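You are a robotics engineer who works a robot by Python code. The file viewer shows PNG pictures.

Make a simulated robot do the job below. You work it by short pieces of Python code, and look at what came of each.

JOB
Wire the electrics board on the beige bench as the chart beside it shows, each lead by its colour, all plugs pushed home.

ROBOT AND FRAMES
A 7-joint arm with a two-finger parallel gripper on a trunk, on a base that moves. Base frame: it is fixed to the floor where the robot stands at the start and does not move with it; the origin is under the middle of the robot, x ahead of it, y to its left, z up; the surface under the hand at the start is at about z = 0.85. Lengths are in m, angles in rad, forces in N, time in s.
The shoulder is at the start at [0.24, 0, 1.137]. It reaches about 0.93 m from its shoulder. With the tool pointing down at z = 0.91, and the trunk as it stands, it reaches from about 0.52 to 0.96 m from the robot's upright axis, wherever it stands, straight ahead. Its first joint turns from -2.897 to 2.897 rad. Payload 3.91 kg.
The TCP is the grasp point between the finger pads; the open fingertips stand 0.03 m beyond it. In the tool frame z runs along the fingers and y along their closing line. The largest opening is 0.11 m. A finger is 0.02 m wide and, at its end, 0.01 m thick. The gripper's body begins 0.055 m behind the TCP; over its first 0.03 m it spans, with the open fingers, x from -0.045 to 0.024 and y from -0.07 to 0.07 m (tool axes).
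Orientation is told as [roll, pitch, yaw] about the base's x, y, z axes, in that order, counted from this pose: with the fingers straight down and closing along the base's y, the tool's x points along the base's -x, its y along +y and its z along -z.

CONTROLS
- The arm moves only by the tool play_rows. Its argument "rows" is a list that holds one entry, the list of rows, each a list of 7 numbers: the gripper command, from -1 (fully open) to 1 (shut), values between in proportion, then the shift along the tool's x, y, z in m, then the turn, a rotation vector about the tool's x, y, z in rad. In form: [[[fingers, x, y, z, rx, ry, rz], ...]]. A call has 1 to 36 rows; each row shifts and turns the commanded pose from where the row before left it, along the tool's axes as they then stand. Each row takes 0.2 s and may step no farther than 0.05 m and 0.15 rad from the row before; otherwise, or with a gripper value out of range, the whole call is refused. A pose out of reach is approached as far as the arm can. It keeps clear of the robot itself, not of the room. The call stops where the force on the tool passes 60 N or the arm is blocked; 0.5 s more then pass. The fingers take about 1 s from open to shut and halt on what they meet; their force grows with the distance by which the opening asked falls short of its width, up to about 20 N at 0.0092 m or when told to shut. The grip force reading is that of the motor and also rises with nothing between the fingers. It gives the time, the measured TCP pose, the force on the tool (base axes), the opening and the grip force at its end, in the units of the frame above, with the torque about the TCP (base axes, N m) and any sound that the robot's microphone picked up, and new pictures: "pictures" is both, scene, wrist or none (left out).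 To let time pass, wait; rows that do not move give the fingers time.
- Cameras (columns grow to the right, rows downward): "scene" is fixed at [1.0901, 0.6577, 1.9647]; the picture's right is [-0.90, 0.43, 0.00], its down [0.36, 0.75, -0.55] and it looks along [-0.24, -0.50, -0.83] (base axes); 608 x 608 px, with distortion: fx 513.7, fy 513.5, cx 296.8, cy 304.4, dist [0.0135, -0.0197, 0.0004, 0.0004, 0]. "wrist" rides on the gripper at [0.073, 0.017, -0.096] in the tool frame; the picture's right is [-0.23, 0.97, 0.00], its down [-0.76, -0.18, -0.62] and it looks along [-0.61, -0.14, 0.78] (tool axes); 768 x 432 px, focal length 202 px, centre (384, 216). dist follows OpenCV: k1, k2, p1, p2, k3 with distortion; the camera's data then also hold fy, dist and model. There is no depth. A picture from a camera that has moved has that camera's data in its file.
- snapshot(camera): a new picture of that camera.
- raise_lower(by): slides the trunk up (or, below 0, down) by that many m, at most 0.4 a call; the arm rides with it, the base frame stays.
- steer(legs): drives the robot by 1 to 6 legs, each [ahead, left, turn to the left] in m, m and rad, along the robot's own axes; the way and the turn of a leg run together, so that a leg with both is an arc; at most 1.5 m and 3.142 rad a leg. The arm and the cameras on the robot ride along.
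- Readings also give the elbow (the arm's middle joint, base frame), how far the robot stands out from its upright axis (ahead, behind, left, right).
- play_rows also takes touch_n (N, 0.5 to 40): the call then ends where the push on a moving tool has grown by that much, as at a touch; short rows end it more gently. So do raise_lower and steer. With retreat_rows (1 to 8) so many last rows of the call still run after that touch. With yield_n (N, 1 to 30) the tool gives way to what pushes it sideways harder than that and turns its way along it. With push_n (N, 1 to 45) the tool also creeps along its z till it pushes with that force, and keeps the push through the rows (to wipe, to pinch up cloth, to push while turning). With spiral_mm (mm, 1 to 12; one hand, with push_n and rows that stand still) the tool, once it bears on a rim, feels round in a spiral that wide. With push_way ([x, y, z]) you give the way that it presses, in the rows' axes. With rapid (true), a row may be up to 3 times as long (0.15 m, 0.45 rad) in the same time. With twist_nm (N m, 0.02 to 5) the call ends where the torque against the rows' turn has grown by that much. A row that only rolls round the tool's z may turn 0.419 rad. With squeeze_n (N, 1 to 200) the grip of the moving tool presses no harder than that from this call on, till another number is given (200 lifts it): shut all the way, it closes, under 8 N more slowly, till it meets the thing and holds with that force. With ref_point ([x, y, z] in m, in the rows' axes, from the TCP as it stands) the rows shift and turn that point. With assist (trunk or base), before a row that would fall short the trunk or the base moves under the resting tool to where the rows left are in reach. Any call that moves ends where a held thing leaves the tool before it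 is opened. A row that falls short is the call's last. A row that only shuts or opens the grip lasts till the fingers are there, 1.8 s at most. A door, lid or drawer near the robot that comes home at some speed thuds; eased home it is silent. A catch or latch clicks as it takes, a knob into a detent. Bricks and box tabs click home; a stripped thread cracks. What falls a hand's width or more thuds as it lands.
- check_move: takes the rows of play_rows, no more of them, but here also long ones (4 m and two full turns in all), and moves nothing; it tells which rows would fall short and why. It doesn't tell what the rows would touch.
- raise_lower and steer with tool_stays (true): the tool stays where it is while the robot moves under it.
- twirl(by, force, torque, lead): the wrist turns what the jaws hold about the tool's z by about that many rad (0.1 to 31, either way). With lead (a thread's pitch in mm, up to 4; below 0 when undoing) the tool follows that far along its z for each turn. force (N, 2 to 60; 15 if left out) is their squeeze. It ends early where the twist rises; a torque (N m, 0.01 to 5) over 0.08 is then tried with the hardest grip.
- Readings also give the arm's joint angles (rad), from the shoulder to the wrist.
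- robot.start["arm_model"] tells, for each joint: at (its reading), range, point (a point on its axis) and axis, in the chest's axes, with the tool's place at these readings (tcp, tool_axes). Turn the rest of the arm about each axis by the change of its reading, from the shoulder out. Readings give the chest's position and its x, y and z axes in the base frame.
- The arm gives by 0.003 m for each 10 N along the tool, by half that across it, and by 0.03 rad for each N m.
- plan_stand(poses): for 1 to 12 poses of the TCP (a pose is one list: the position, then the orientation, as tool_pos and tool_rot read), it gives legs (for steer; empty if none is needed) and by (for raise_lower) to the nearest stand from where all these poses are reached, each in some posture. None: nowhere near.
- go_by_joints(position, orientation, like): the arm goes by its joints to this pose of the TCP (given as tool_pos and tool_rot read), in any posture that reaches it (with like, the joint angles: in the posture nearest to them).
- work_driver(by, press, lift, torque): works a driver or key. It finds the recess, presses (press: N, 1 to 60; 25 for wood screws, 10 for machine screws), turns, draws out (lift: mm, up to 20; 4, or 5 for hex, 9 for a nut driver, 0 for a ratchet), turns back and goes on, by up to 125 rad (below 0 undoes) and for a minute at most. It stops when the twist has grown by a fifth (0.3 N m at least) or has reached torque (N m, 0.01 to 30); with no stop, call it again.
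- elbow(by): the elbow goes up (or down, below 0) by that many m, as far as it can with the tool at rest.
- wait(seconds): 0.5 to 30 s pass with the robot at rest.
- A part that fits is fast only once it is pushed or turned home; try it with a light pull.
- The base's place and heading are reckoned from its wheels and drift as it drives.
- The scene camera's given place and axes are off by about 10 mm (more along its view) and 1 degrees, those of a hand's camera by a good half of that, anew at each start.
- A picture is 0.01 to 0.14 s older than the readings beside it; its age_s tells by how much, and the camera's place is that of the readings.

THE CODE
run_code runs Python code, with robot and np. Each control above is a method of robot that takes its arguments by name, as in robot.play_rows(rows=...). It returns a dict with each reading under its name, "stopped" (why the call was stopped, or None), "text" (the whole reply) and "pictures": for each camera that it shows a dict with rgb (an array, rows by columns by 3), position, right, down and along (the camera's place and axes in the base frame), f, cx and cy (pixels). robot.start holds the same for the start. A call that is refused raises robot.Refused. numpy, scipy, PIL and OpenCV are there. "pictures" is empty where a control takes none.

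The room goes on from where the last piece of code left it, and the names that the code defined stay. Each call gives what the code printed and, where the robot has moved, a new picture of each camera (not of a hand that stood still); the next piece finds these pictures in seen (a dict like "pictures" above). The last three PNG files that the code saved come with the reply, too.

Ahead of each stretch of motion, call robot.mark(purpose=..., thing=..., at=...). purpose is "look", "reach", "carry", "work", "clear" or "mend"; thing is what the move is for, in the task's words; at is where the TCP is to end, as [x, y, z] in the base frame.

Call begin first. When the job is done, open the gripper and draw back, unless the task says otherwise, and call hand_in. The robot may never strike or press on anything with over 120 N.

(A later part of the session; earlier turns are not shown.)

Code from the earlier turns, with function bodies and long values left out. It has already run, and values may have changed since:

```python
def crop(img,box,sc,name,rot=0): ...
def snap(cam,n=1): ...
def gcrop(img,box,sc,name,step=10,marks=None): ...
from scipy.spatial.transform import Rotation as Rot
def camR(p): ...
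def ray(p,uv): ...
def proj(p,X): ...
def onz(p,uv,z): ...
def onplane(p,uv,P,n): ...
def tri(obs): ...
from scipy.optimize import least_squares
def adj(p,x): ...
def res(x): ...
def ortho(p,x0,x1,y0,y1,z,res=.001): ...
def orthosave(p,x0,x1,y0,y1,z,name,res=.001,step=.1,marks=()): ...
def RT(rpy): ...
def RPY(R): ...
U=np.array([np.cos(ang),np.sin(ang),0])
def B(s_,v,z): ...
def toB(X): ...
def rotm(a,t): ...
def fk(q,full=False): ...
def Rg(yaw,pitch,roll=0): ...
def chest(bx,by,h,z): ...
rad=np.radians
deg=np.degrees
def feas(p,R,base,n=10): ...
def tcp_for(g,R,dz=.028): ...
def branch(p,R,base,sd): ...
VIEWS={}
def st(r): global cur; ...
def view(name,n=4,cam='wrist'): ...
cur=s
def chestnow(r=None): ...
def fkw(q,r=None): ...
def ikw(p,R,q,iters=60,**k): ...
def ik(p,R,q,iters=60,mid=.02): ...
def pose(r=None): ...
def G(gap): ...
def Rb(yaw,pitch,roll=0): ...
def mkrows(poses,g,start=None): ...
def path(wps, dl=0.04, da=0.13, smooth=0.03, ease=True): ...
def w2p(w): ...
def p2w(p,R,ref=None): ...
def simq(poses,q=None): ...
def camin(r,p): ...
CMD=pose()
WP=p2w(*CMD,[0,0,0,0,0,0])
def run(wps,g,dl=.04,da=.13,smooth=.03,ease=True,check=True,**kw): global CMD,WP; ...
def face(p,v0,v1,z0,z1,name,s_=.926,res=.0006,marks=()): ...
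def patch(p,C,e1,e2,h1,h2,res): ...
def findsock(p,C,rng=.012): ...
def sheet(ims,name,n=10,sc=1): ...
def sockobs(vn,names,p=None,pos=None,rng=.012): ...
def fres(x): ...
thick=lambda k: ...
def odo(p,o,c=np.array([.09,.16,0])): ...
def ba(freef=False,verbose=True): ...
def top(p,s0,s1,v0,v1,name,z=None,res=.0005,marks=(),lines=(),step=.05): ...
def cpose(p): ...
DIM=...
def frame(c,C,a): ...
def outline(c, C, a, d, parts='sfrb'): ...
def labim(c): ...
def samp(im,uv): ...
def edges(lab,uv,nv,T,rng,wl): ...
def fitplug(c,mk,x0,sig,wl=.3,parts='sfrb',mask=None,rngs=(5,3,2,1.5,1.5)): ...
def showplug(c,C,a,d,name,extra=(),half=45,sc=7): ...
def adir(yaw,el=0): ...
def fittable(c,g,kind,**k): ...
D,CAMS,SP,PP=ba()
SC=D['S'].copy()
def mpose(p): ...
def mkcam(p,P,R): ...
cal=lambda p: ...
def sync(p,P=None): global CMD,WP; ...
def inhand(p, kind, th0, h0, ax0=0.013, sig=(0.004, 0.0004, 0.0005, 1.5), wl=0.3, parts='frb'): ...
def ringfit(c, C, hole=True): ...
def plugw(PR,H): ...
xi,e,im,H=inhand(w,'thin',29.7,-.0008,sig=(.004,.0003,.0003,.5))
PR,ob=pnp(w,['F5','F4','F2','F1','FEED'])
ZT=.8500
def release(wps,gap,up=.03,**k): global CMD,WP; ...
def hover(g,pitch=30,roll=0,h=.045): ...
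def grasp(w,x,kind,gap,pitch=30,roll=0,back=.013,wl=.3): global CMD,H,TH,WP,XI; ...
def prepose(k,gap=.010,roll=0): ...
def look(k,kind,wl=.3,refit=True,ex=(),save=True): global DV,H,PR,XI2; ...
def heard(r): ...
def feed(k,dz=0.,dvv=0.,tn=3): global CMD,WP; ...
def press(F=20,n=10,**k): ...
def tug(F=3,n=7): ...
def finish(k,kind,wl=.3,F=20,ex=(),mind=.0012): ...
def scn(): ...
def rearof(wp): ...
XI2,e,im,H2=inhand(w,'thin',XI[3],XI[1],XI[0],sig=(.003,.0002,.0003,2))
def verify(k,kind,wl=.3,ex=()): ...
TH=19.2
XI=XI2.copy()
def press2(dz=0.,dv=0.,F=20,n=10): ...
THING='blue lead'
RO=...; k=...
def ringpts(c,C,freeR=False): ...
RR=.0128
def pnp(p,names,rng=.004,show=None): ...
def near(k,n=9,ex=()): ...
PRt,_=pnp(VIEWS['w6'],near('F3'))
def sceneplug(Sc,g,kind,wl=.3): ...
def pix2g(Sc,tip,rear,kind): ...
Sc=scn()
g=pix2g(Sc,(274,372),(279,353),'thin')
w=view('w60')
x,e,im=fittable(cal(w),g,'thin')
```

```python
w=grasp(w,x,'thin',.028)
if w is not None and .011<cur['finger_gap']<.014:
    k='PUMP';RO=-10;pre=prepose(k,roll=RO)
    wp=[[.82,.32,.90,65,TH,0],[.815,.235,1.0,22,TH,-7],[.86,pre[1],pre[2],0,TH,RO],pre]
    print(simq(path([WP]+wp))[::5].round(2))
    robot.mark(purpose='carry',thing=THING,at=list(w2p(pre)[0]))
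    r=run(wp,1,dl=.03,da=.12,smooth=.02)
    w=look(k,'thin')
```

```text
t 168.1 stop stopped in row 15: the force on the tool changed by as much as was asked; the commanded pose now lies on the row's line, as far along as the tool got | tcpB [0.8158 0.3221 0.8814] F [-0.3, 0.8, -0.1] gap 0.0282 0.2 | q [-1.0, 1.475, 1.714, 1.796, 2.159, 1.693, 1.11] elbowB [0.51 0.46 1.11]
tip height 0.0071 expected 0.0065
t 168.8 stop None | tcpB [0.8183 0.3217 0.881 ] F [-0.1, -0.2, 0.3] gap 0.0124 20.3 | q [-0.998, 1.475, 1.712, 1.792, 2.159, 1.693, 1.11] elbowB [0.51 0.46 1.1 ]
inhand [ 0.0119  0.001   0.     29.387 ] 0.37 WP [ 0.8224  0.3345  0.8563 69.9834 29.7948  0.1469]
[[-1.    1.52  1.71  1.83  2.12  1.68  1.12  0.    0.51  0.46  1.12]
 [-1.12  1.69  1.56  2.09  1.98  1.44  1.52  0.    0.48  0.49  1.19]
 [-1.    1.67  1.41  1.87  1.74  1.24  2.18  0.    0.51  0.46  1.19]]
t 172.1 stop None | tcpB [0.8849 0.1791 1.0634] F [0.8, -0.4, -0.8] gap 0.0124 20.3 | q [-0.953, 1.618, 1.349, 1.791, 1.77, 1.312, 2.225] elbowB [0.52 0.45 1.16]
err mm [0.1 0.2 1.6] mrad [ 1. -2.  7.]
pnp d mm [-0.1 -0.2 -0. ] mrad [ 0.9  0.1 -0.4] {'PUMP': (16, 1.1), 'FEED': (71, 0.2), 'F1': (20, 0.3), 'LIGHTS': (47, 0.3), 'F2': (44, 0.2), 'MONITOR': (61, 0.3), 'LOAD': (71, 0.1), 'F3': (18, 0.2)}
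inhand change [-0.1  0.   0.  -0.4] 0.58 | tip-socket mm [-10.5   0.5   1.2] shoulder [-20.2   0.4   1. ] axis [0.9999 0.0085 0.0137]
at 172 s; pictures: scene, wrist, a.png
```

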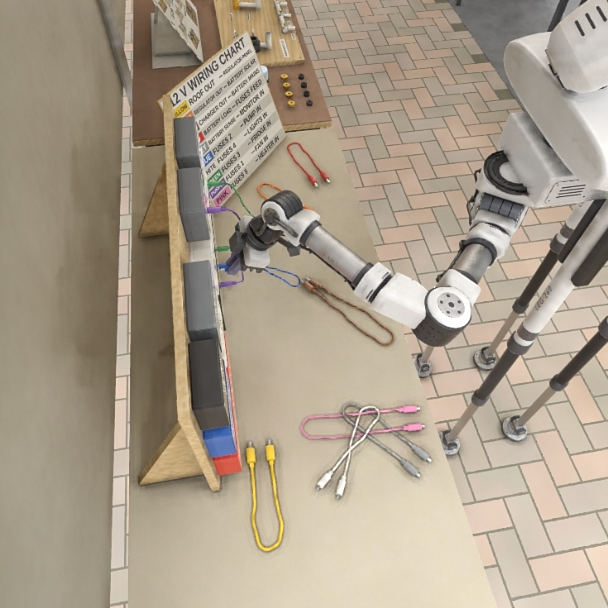

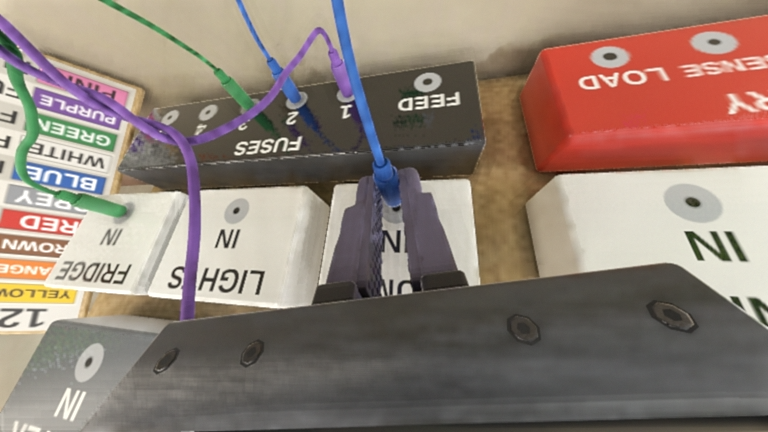

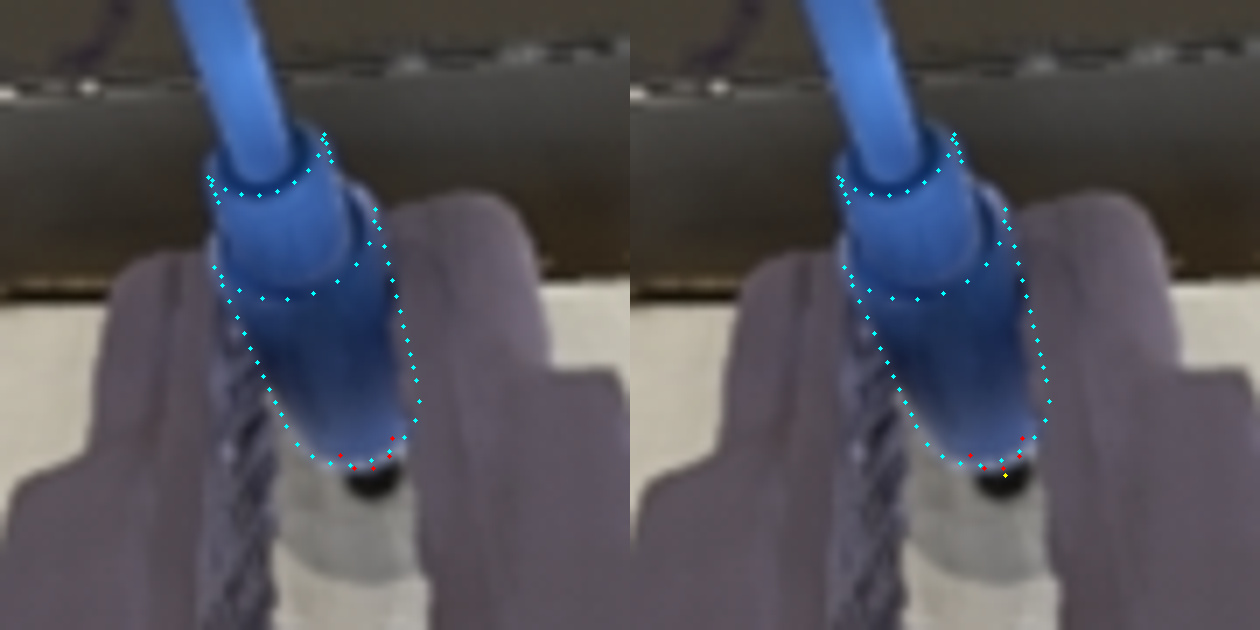

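```python
import inspect
def look(k,kind,wl=.3,refit=True,ex=(),save=True):
    global PR,H,XI2,DV
    w=view('i%d'%len(VIEWS));PR,ob=pnp(w,near(k,ex=ex))
    XI2,e,im,H2=inhand(w,kind,XI[3],XI[1],XI[0],sig=(.003,.00003,.0003,2),wl=wl)
    if refit:H=H2
    C,a,T=plugw(PR,H);DV=toB(T-SP[k]);c=mkcam(w,*PR)
    print('inhand change',((XI2-XI)*[1000,1000,1000,1]).round(1),round(e,2),'| tip-socket mm',(DV*1000).round(1),'shoulder',(toB(C-SP[k])*1000).round(1),'axis',toB(a))
    if save:sheet([showplug(c,C,a,H[2],None,extra=[proj(c,SP[k])])],'a.png')
    sync(w,PR);return w
def grasp(w,x,kind,gap,pitch=30,roll=0,back=.0135,wl=.3):
    global CMD,WP,H,XI,TH
    sync(w);gp=toB(B(x[0],x[1],0)-adir(x[2])*back)
    yaw=x[2]+360*round((WP[3]-x[2])/360)
    ht=.002*np.cos(rad(pitch))+.0095*np.sin(rad(pitch))+(gap/2+.009)*abs(np.sin(rad(roll)))*np.cos(rad(pitch))
    off=np.tan(rad(roll))*(ht-DIM[kind]['r'])*toB(adir(yaw-90));gp=gp+off
    at=lambda h:[gp[0],gp[1],ZT+h,yaw,pitch,roll]
    ps=path([WP,at(ht+.018),at(ht+.0045)],.005,.03,.004,False)+path([at(ht+.0045),at(ht-.005)],.001,.1,0,False)
    r=st(robot.play_rows(rows=[mkrows(ps,G(gap))],touch_n=2.5))
    z=p2w(*pose(),WP)[2]-ZT;print('tip height',round(z,4),'expected',round(ht,4))
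    if abs(z-ht)>.003:print('ODD HEIGHT',r['text']);CMD=pose();WP=p2w(*CMD,WP);return None
    r=st(robot.play_rows(rows=[[[1,0,0,0,0,0,0]]]))
    w=view('g%d'%len(VIEWS));sync(w);TH=WP[4]
    XI,e,im,H=inhand(w,kind,TH,DIM[kind]['r']-ht+.0001,back,sig=(.004,.00003,.0003,.3),wl=wl);print('inhand',XI,round(e,2),'WP',WP)
    sheet([im],'a.png');return w
XI[1]=.0001;XI[0]=.0135
w=look(k,'thin')
r=feed(k,dz=-.0002);ok=finish(k,'thin',mind=.0005)
```

```text
pnp d mm [-0.1 -0.  -0. ] mrad [ 0.3  0.2 -1.1] {'PUMP': (12, 0.8), 'FEED': (70, 0.1), 'F1': (20, 0.3), 'LIGHTS': (46, 0.3), 'F2': (44, 0.2), 'MONITOR': (61, 0.3), 'LOAD': (72, 0.1), 'F3': (18, 0.2)}
inhand change [ 0.   0.  -0.1 -0.9] 0.6 | tip-socket mm [-8.8  0.4  0.5] shoulder [-18.5   0.3   0.3] axis [0.9997 0.0094 0.0225]
t 174.8 stop stopped in row 11: the force on the tool changed by as much as was asked; the commanded pose now lies on the row's line, as far along as the tool got | tcpB [0.8952 0.1778 1.0621] F [0.2, -0.6, -0.1] gap 0.0124 20.0 | q [-0.93, 1.618, 1.354, 1.747, 1.768, 1.304, 2.248] elbowB [0.53 0.44 1.16]
pnp d mm [0.1 0.3 0.1] mrad [ 0.6  0.3 -1.2] {'FEED': (72, 0.2), 'F1': (22, 0.3), 'LIGHTS': (47, 0.3), 'F2': (43, 0.2), 'MONITOR': (66, 0.3), 'LOAD': (71, 0.1), 'F3': (23, 0.3)}
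inhand change [ 0.5  0.  -0.2 -2.2] 0.61 | tip-socket mm [ 2.8 -0.3 -0. ] shoulder [-6.9 -0.4 -0.5] axis [0.9988 0.0111 0.0467]
t 177.0 stop None | tcpB [0.9035 0.1776 1.0635] F [-19.2, 5.6, 0.0] gap 0.0124 19.5 | q [-0.904, 1.621, 1.358, 1.693, 1.747, 1.312, 2.279] elbowB [0.54 0.44 1.17]
  press: F [-20.    0.3   0. ] heard snap []
pnp d mm [ 0.1  0.4 -0.4] mrad [ 0.6  0.2 -0.7] {'FEED': (72, 0.2), 'F1': (23, 0.2), 'LIGHTS': (48, 0.2), 'F2': (41, 0.2), 'MONITOR': (44, 0.3), 'LOAD': (70, 0.2), 'F3': (32, 0.2)}
inhand change [ 0.6  0.  -0.4 -2.1] 0.47 | tip-socket mm [10.7 -0.5 -0.1] shoulder [ 1.  -0.5 -0.4] axis [0.9996 0.0061 0.026 ]
t 178.7 stop None | tcpB [0.9035 0.1787 1.061 ] F [1.3, -1.2, -0.5] gap 0.0124 20.2 | q [-0.918, 1.618, 1.358, 1.723, 1.77, 1.295, 2.258] elbowB [0.53 0.44 1.16]
  pull: F [ 1.6 -0.8 -0.5] heard None
pnp d mm [-1.1  0.6  0.4] mrad [-1.  -2.5 -0.6] {'FEED': (71, 0.2), 'F1': (25, 0.3), 'LIGHTS': (41, 0.2), 'F2': (41, 0.2), 'MONITOR': (34, 0.3), 'LOAD': (71, 0.2), 'F3': (40, 0.2)}
inhand change [ 0.5  0.  -0.5 -2.1] 0.58 | tip-socket mm [10.1 -0.5 -0. ] shoulder [ 0.4 -0.6 -0.5] axis [0.9987 0.0102 0.0499]
PUMP HOLDS
at 179 s; pictures: scene, wrist, a.png
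```

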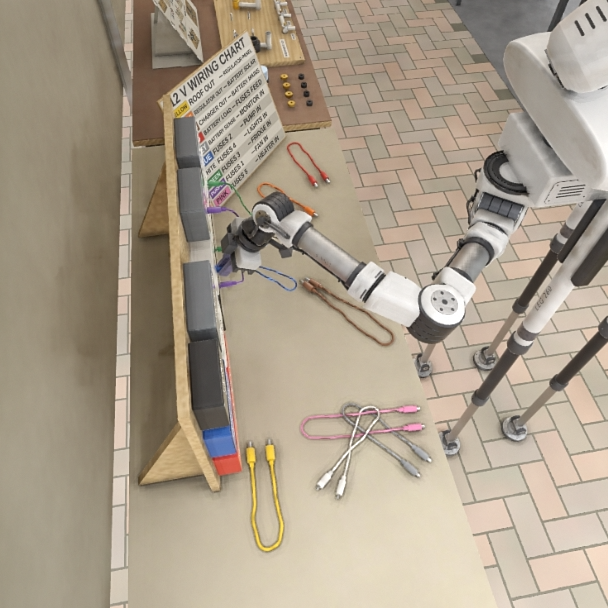

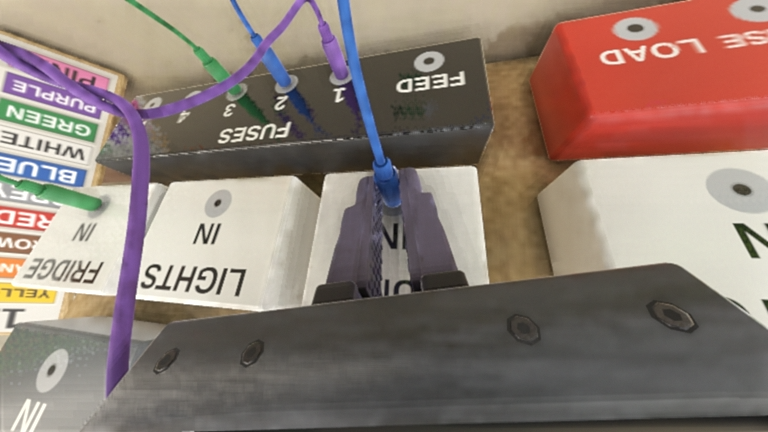

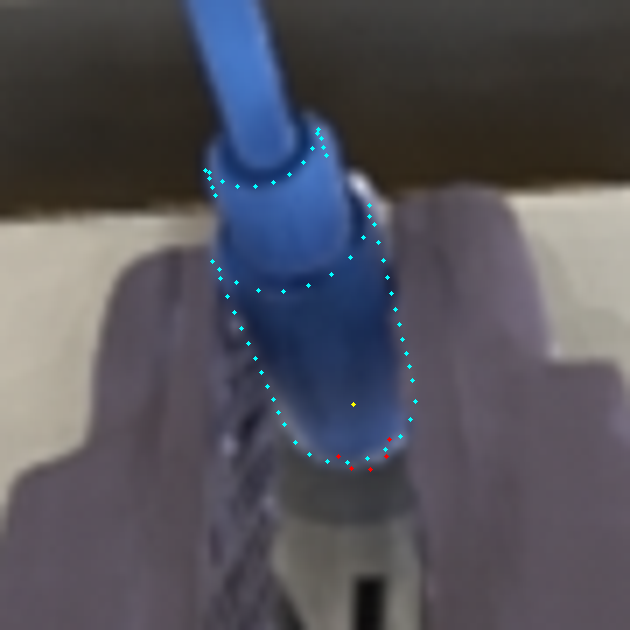

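```python
THING='white lead'
tg=[.70,.555,.99,35,22,0]
wp=[[.84,.22,1.07,3,30,-8],[.74,.42,1.04,22,26,0],tg]
print(simq(path([WP]+wp))[::4].round(2))
robot.mark(purpose='reach',thing=THING,at=list(w2p(hover((.775,.642,38),h=.007))[0]))
r=release(wp,.028)
w=view('w70');c=cal(w);top(c,.58,.82,.44,.70,'a.png',z=ZT+.005,res=.00022,step=.02)
```

```text
[[-0.96  1.63  1.35  1.77  1.76  1.31  2.24  0.    0.52  0.45  1.17]
 [-1.3   1.68  1.29  2.04  1.7   1.41  2.18  0.    0.42  0.51  1.18]
 [-1.58  1.68  1.33  2.06  1.72  1.45  2.23  0.    0.32  0.54  1.18]
 [-1.71  1.64  1.44  1.9   1.74  1.41  2.33  0.    0.27  0.54  1.16]]
t 182.4 stop None | tcpB [0.6891 0.5486 1.0184] F [0.2, 0.7, -0.2] gap 0.0284 0.1 | q [-1.712, 1.581, 1.395, 1.902, 1.778, 1.468, 2.344] elbowB [0.27 0.54 1.15]
err mm [-2.4 -0.4  2.4]
at 182 s; pictures: scene, wrist, a.png
```

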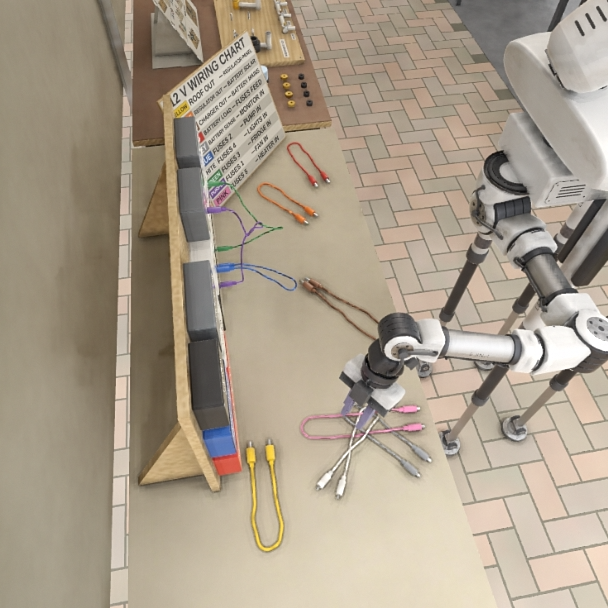

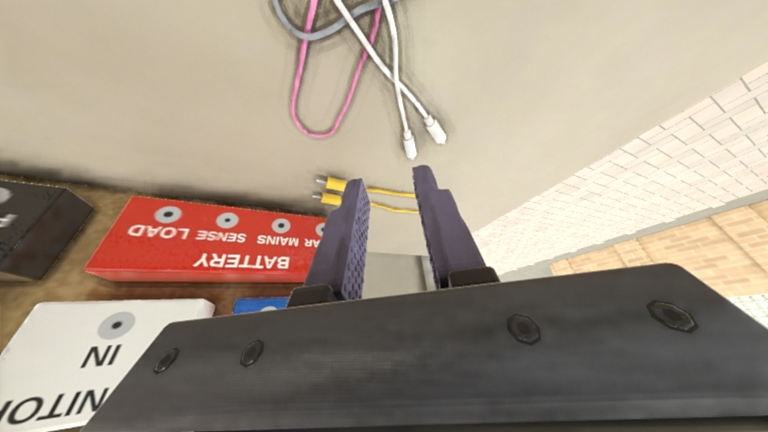

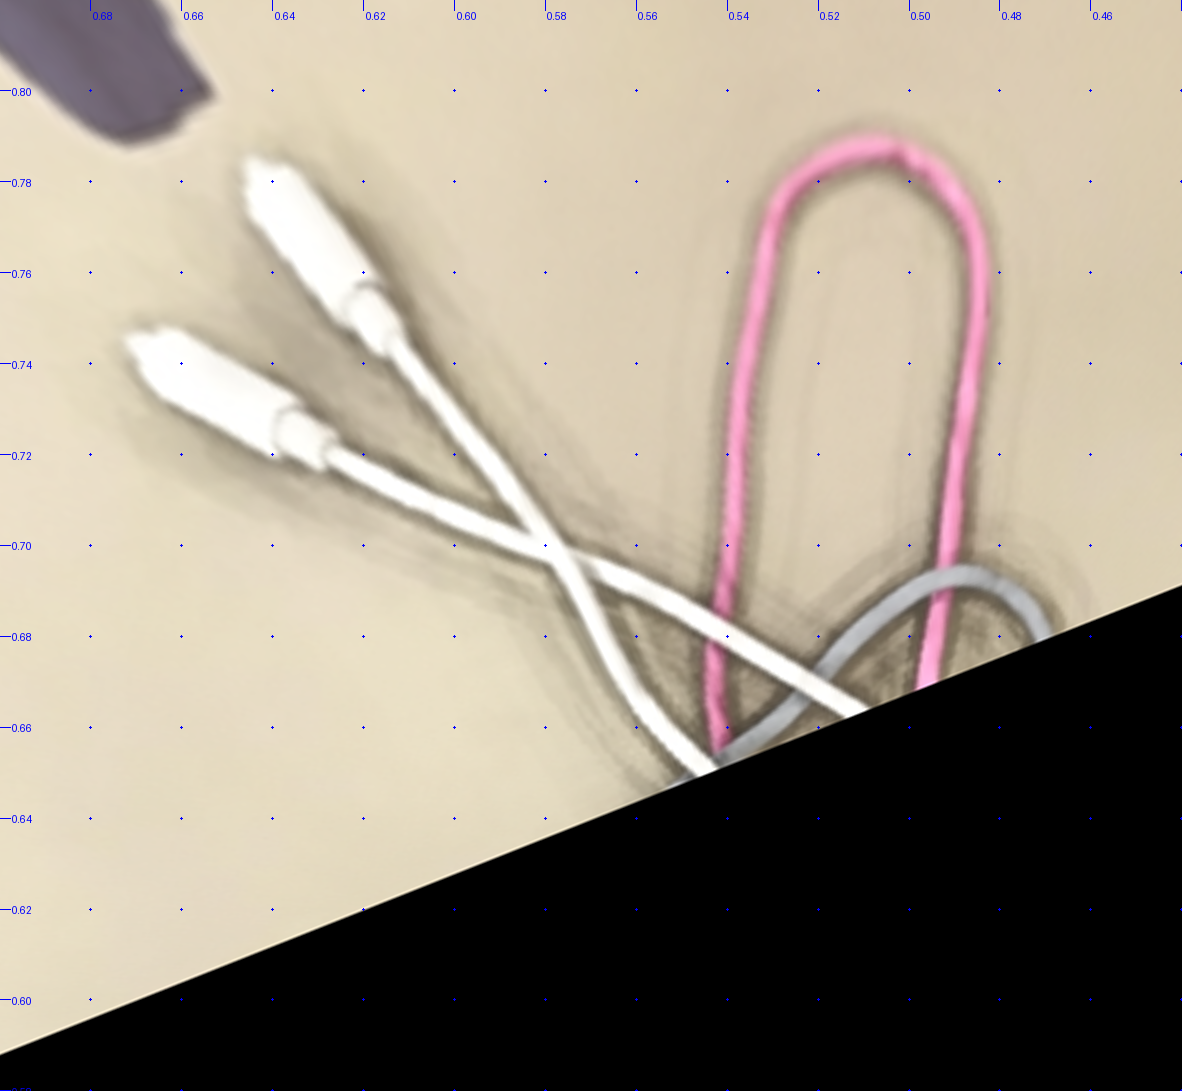

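```python
x,e,im=fittable(c,(.776,.639,38),'thin',wl=.7);print(x,e)
r=run([hover(x,h=.04)],G(.026))
w=view('w71');x,e,im=fittable(cal(w),x,'thin',wl=.7);print(x,e);sheet([im],'b.png')
if e<.6:w=grasp(w,x,'thin',.026,wl=.7)
```

```text
[ 0.7752  0.6377 37.9405] 0.4326811376480776
t 183.9 stop None | tcpB [0.7489 0.6182 0.9138] F [-0.1, 0.0, 0.4] gap 0.0265 0.0 | q [-1.618, 1.428, 1.557, 1.662, 2.063, 1.213, 2.379] elbowB [0.31 0.54 1.09]
err mm [-1.8 -0.4 -0.4] mrad [ 0. 10. -1.]
[ 0.7746  0.6366 38.9141] 0.5415175459341903
t 187.8 stop stopped in row 16: the force on the tool changed by as much as was asked; the commanded pose now lies on the row's line, as far along as the tool got | tcpB [0.7535 0.6213 0.8798] F [0.2, -0.7, 0.5] gap 0.0265 0.1 | q [-1.609, 1.386, 1.606, 1.637, 2.131, 1.154, 2.346] elbowB [0.31 0.54 1.07]
tip height 0.0057 expected 0.0065
t 188.7 stop None | tcpB [0.7536 0.6211 0.8799] F [0.7, -1.3, 0.7] gap 0.0124 19.6 | q [-1.607, 1.386, 1.606, 1.639, 2.135, 1.159, 2.334] elbowB [0.31 0.54 1.07]
inhand [ 0.0137  0.0001 -0.0002 28.0638] 0.65 WP [ 0.765   0.6304  0.8557 39.1612 30.5488 -0.0629]
at 189 s; pictures: scene, wrist, b.png, a.png
```

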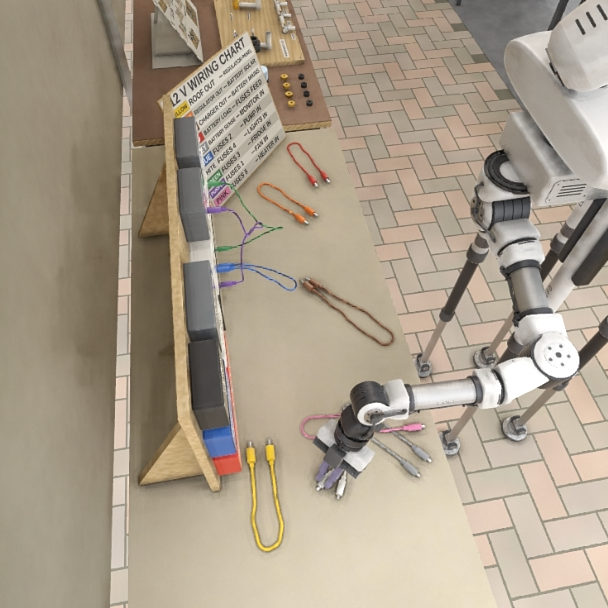

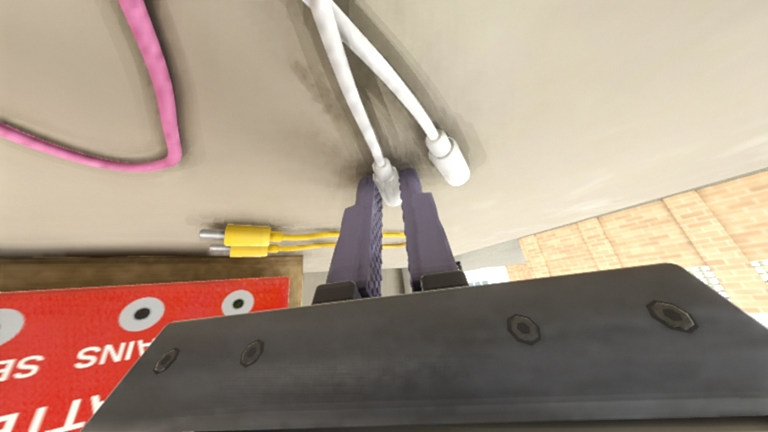

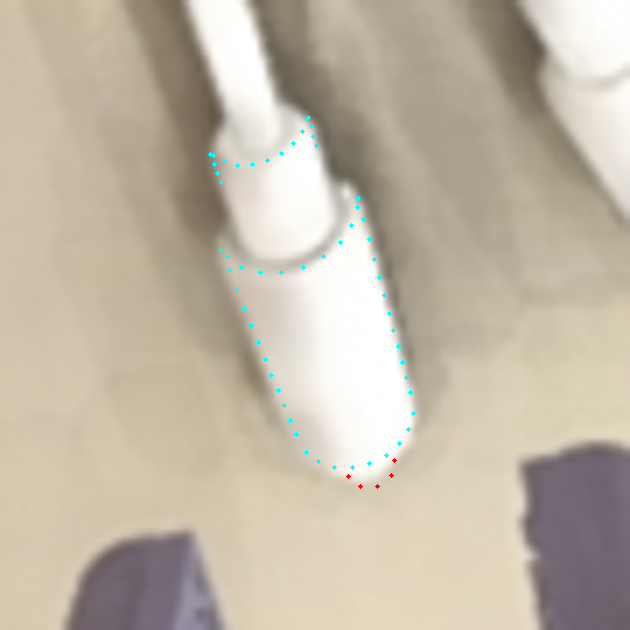

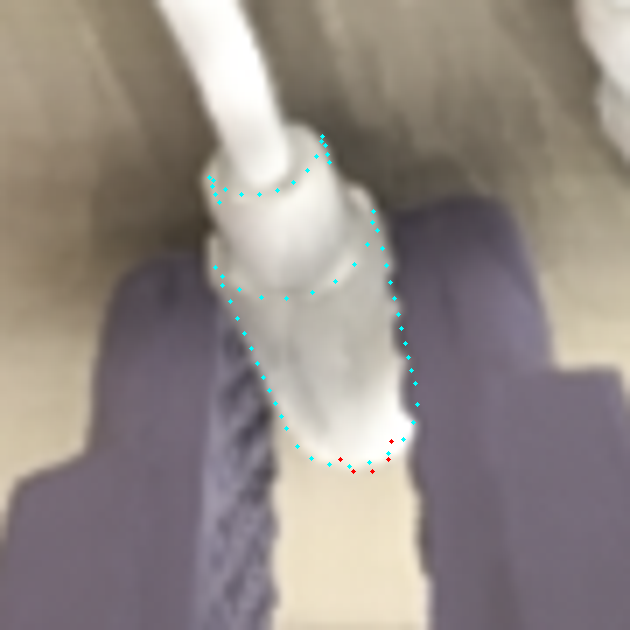

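```python
wp=[[.745,.655,.93,50,TH,0],[.64,.65,1.02,65,32,0],[.575,.54,1.11,68,36,0]]
print(simq(path([WP]+wp+[[.62,.40,1.22,40,45,0]]))[::3].round(2))
robot.mark(purpose='carry',thing=THING,at=list(w2p(prepose('F4'))[0]))
r=run(wp,1,dl=.03,da=.12,smooth=.03)
Sc=scn();gcrop(Sc['rgb'],(280,320,480,520),5,'b.png',10)
```

```text
[[-1.61  1.42  1.6   1.65  2.11  1.18  2.29  0.    0.31  0.54  1.09]
 [-1.71  1.58  1.51  1.78  2.03  1.36  2.05  0.    0.27  0.54  1.15]
 [-1.88  1.71  1.39  2.02  1.92  1.52  1.84  0.    0.21  0.53  1.2 ]
 [-1.98  1.82  1.19  2.27  1.76  1.65  1.66  0.    0.18  0.51  1.24]
 [-1.92  1.88  0.94  2.36  1.62  1.64  1.76  0.    0.2   0.51  1.27]]
t 192.0 stop None | tcpB [0.5655 0.5245 1.1348] F [0.0, 0.3, -0.9] gap 0.0124 19.5 | q [-1.969, 1.768, 1.159, 2.269, 1.78, 1.712, 1.681] elbowB [0.18 0.51 1.23]
err mm [-3.3 -0.2  2.1] mrad [-3.  4. -2.]
at 192 s; pictures: scene, wrist, b.png
```

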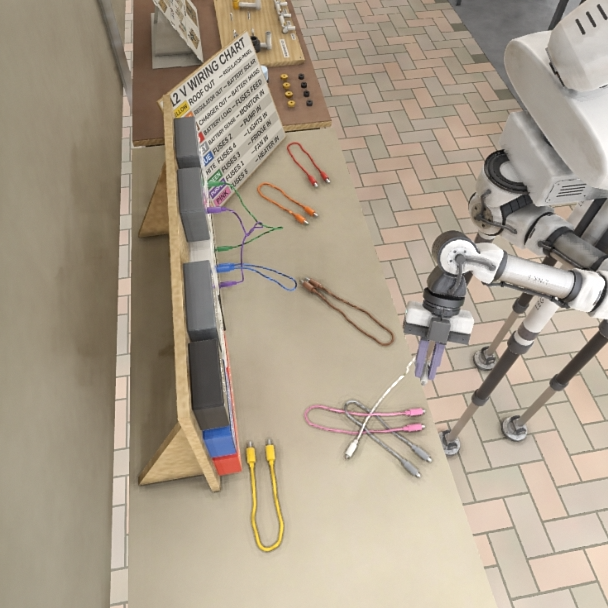

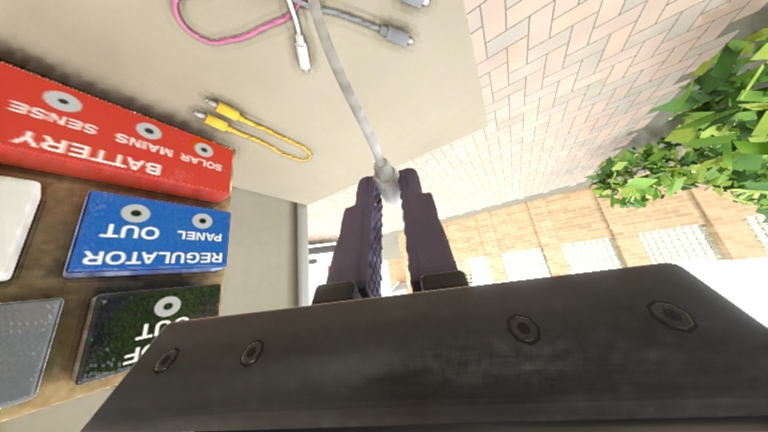

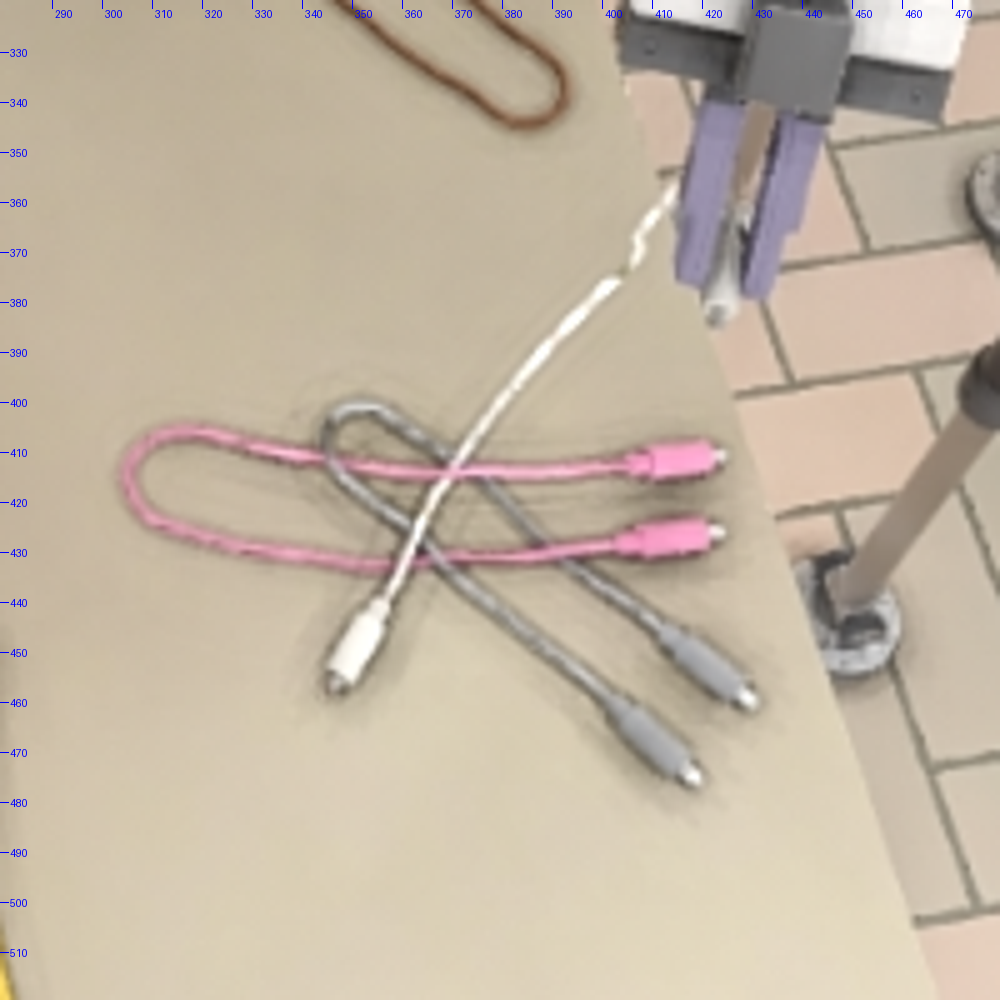

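```python
Sc=scn()
top(Sc,.45,1.0,-.35,.75,'a.png')
w=view('c0')
print(WP,TH,THING)
import inspect
```

```text
[ 0.575  0.54   1.11  68.    36.     0.   ] 30.548820719890887 white lead
at 192 s; pictures: none, as the robot has not moved
```

```python
Sc=scn()
top(Sc,.45,1.0,-.35,.75,'a.png')
from PIL import Image
r=robot.snapshot(camera='scene'); Image.fromarray(r['pictures']['scene']['rgb']).resize((1216,1216),Image.LANCZOS).save('b.png')
r=robot.snapshot(camera='wrist'); Image.fromarray(r['pictures']['wrist']['rgb']).resize((1536,864),Image.LANCZOS).save('c.png')
```

```text
at 192 s; pictures: b.png, c.png
```

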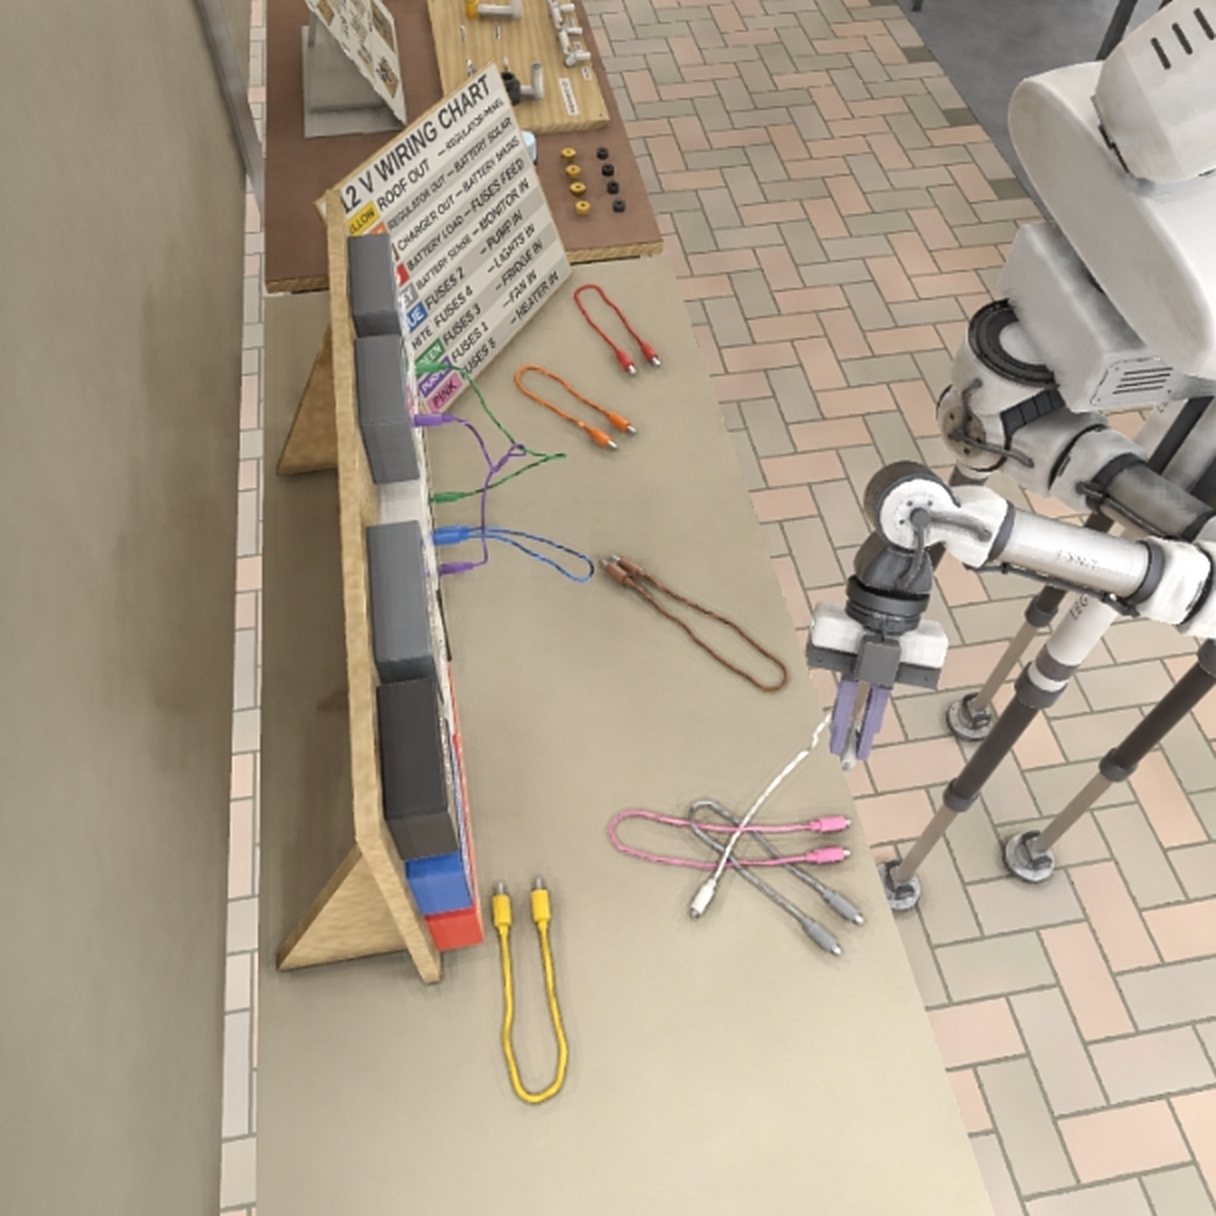

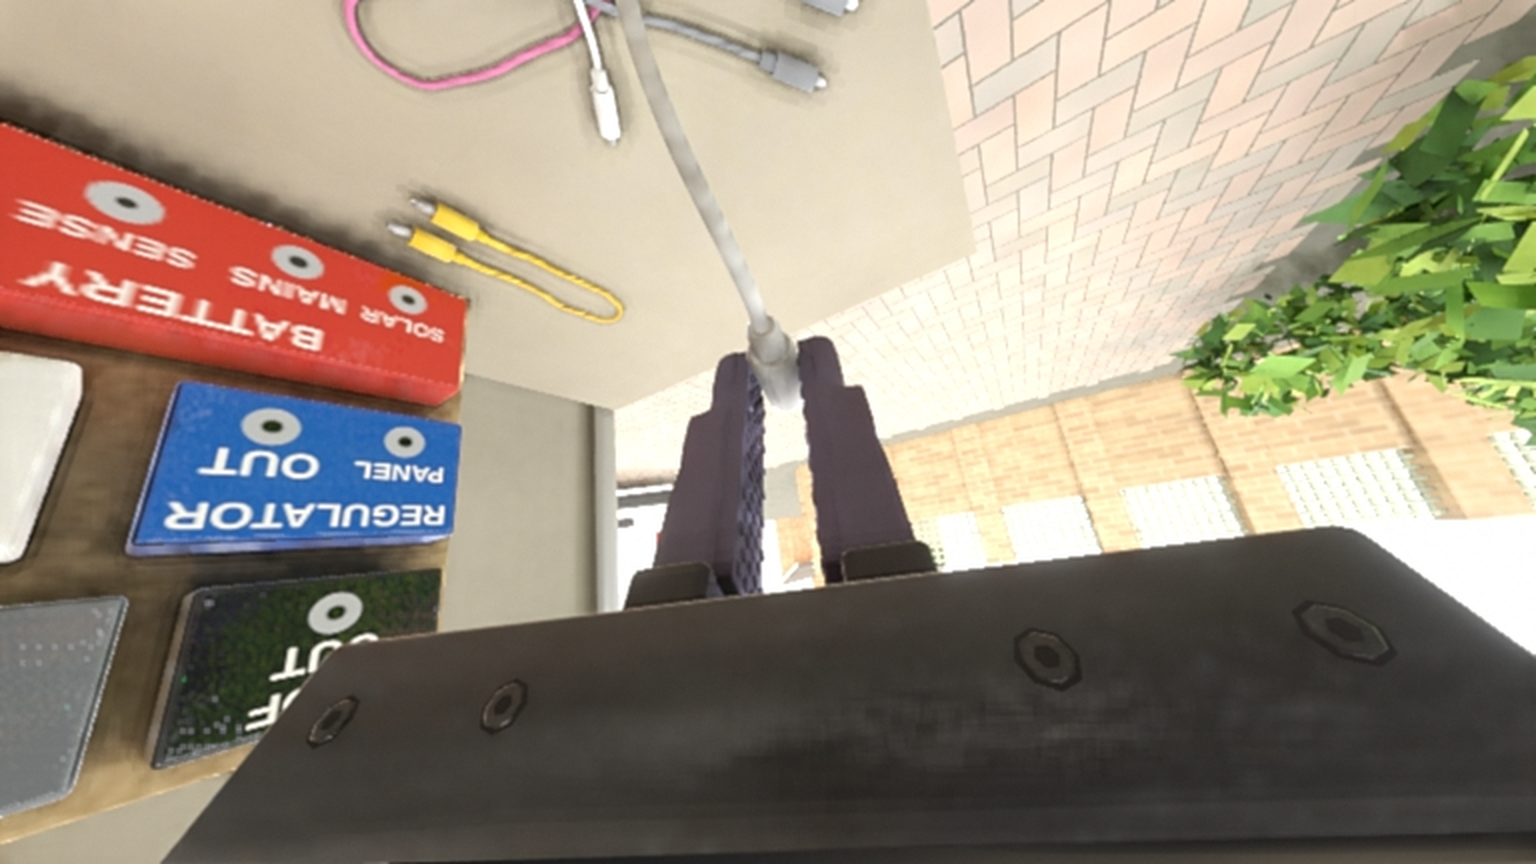

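```python
Sc=adj(snap('scene',10),SC)
gcrop(Sc['rgb'],(295,340,445,490),8,'a.png',10)
for wp in ([[.62,.40,1.22,40,45,0]],[[.62,.40,1.22,40,45,0],[.66,.3,1.30,10,55,0]]):
    o=simq(path([WP]+wp));print(o[-1].round(2))
```

```text
[-1.84  1.9   0.82  2.36  1.57  1.64  1.82  0.    0.22  0.51  1.28]
[-1.67  1.85  0.63  2.31  1.51  1.49  2.14  0.    0.28  0.52  1.27]
at 192 s; pictures: a.png
```

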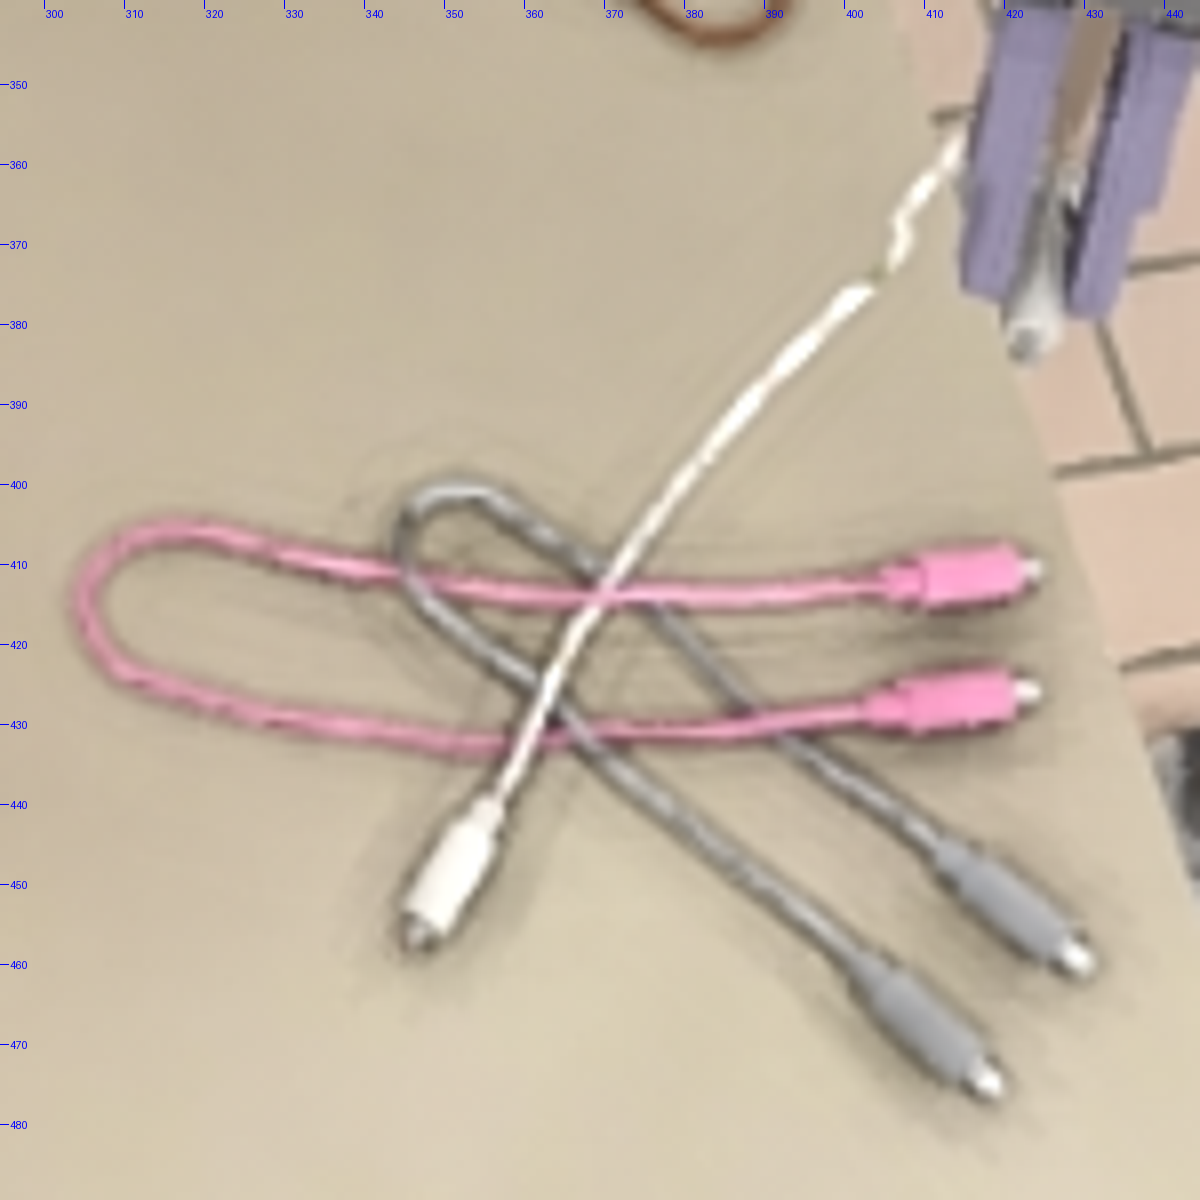

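```python
wp=[[.62,.41,1.22,40,45,0]]
robot.mark(purpose='carry',thing='white lead',at=list(w2p(wp[-1])[0]))
r=run(wp,1,dl=.02,da=.08)
Sc=scn();gcrop(Sc['rgb'],(250,250,470,490),5,'a.png',20)
```

```text
t 194.9 stop None | tcpB [0.603  0.3976 1.2404] F [1.4, 0.7, -0.3] gap 0.0124 20.0 | q [-1.845, 1.859, 0.815, 2.344, 1.585, 1.662, 1.869] elbowB [0.22 0.51 1.27]
err mm [-1.9  0.3  0.6] mrad [-4.  2. -5.]
at 195 s; pictures: scene, wrist, a.png
```

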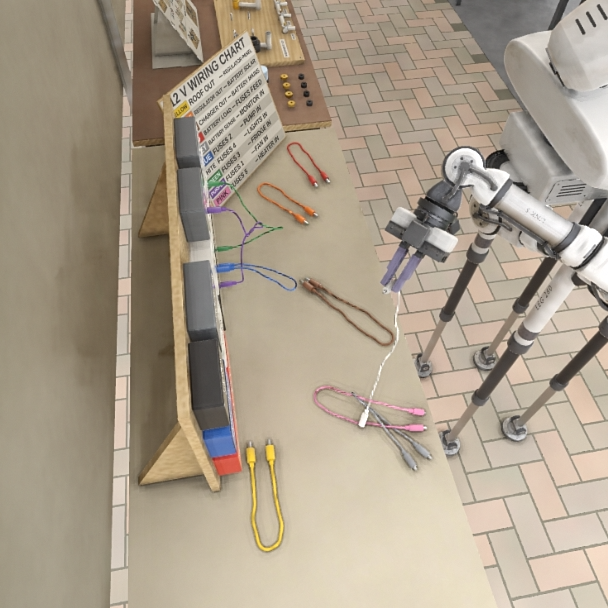

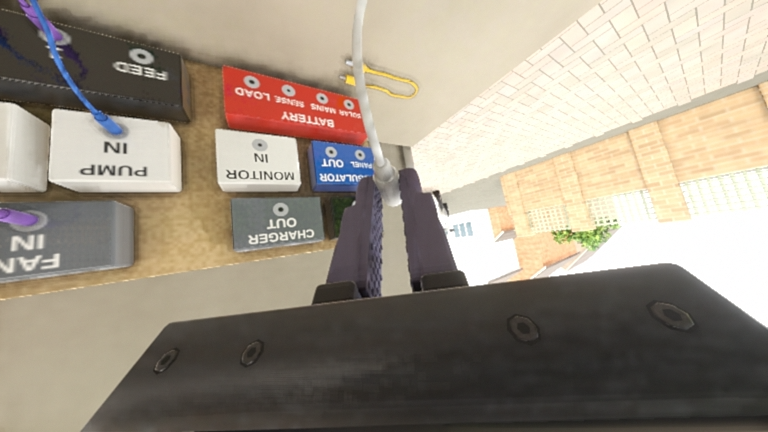

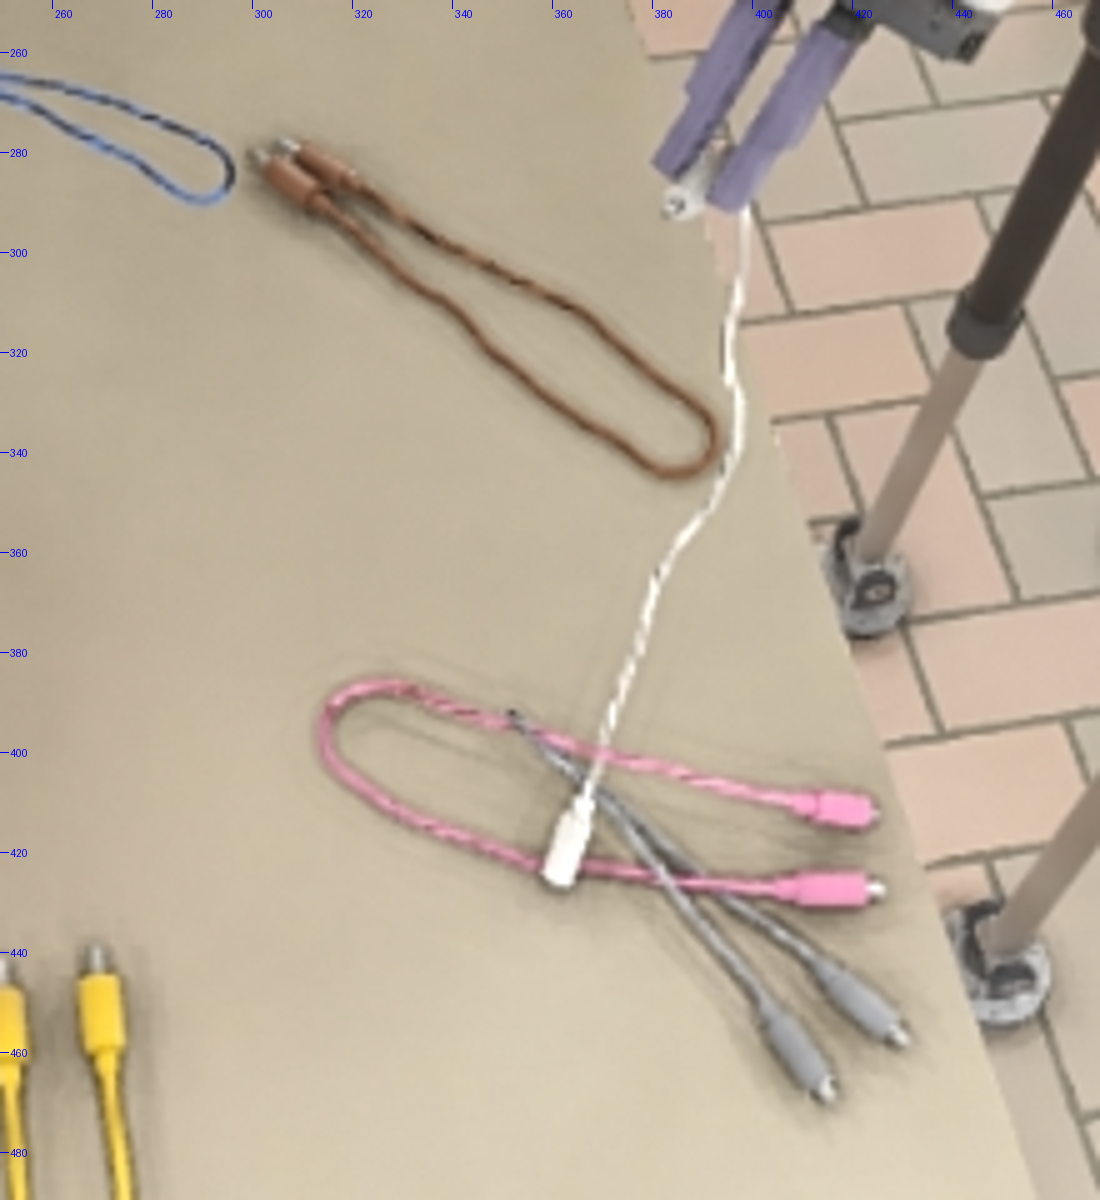

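```python
wp=[[.635,.335,1.275,25,50,0]]
r=run(wp,1,dl=.015,da=.08)
Sc=scn();gcrop(Sc['rgb'],(250,230,470,490),4.5,'a.png',20)
```

```text
t 197.0 stop None | tcpB [0.6146 0.326  1.2949] F [0.8, 0.3, -0.8] gap 0.0124 19.9 | q [-1.744, 1.899, 0.651, 2.325, 1.494, 1.618, 1.963] elbowB [0.25 0.51 1.28]
err mm [-0.9  0.1  1.9] mrad [-6. -1. -4.]
at 197 s; pictures: scene, wrist, a.png
```

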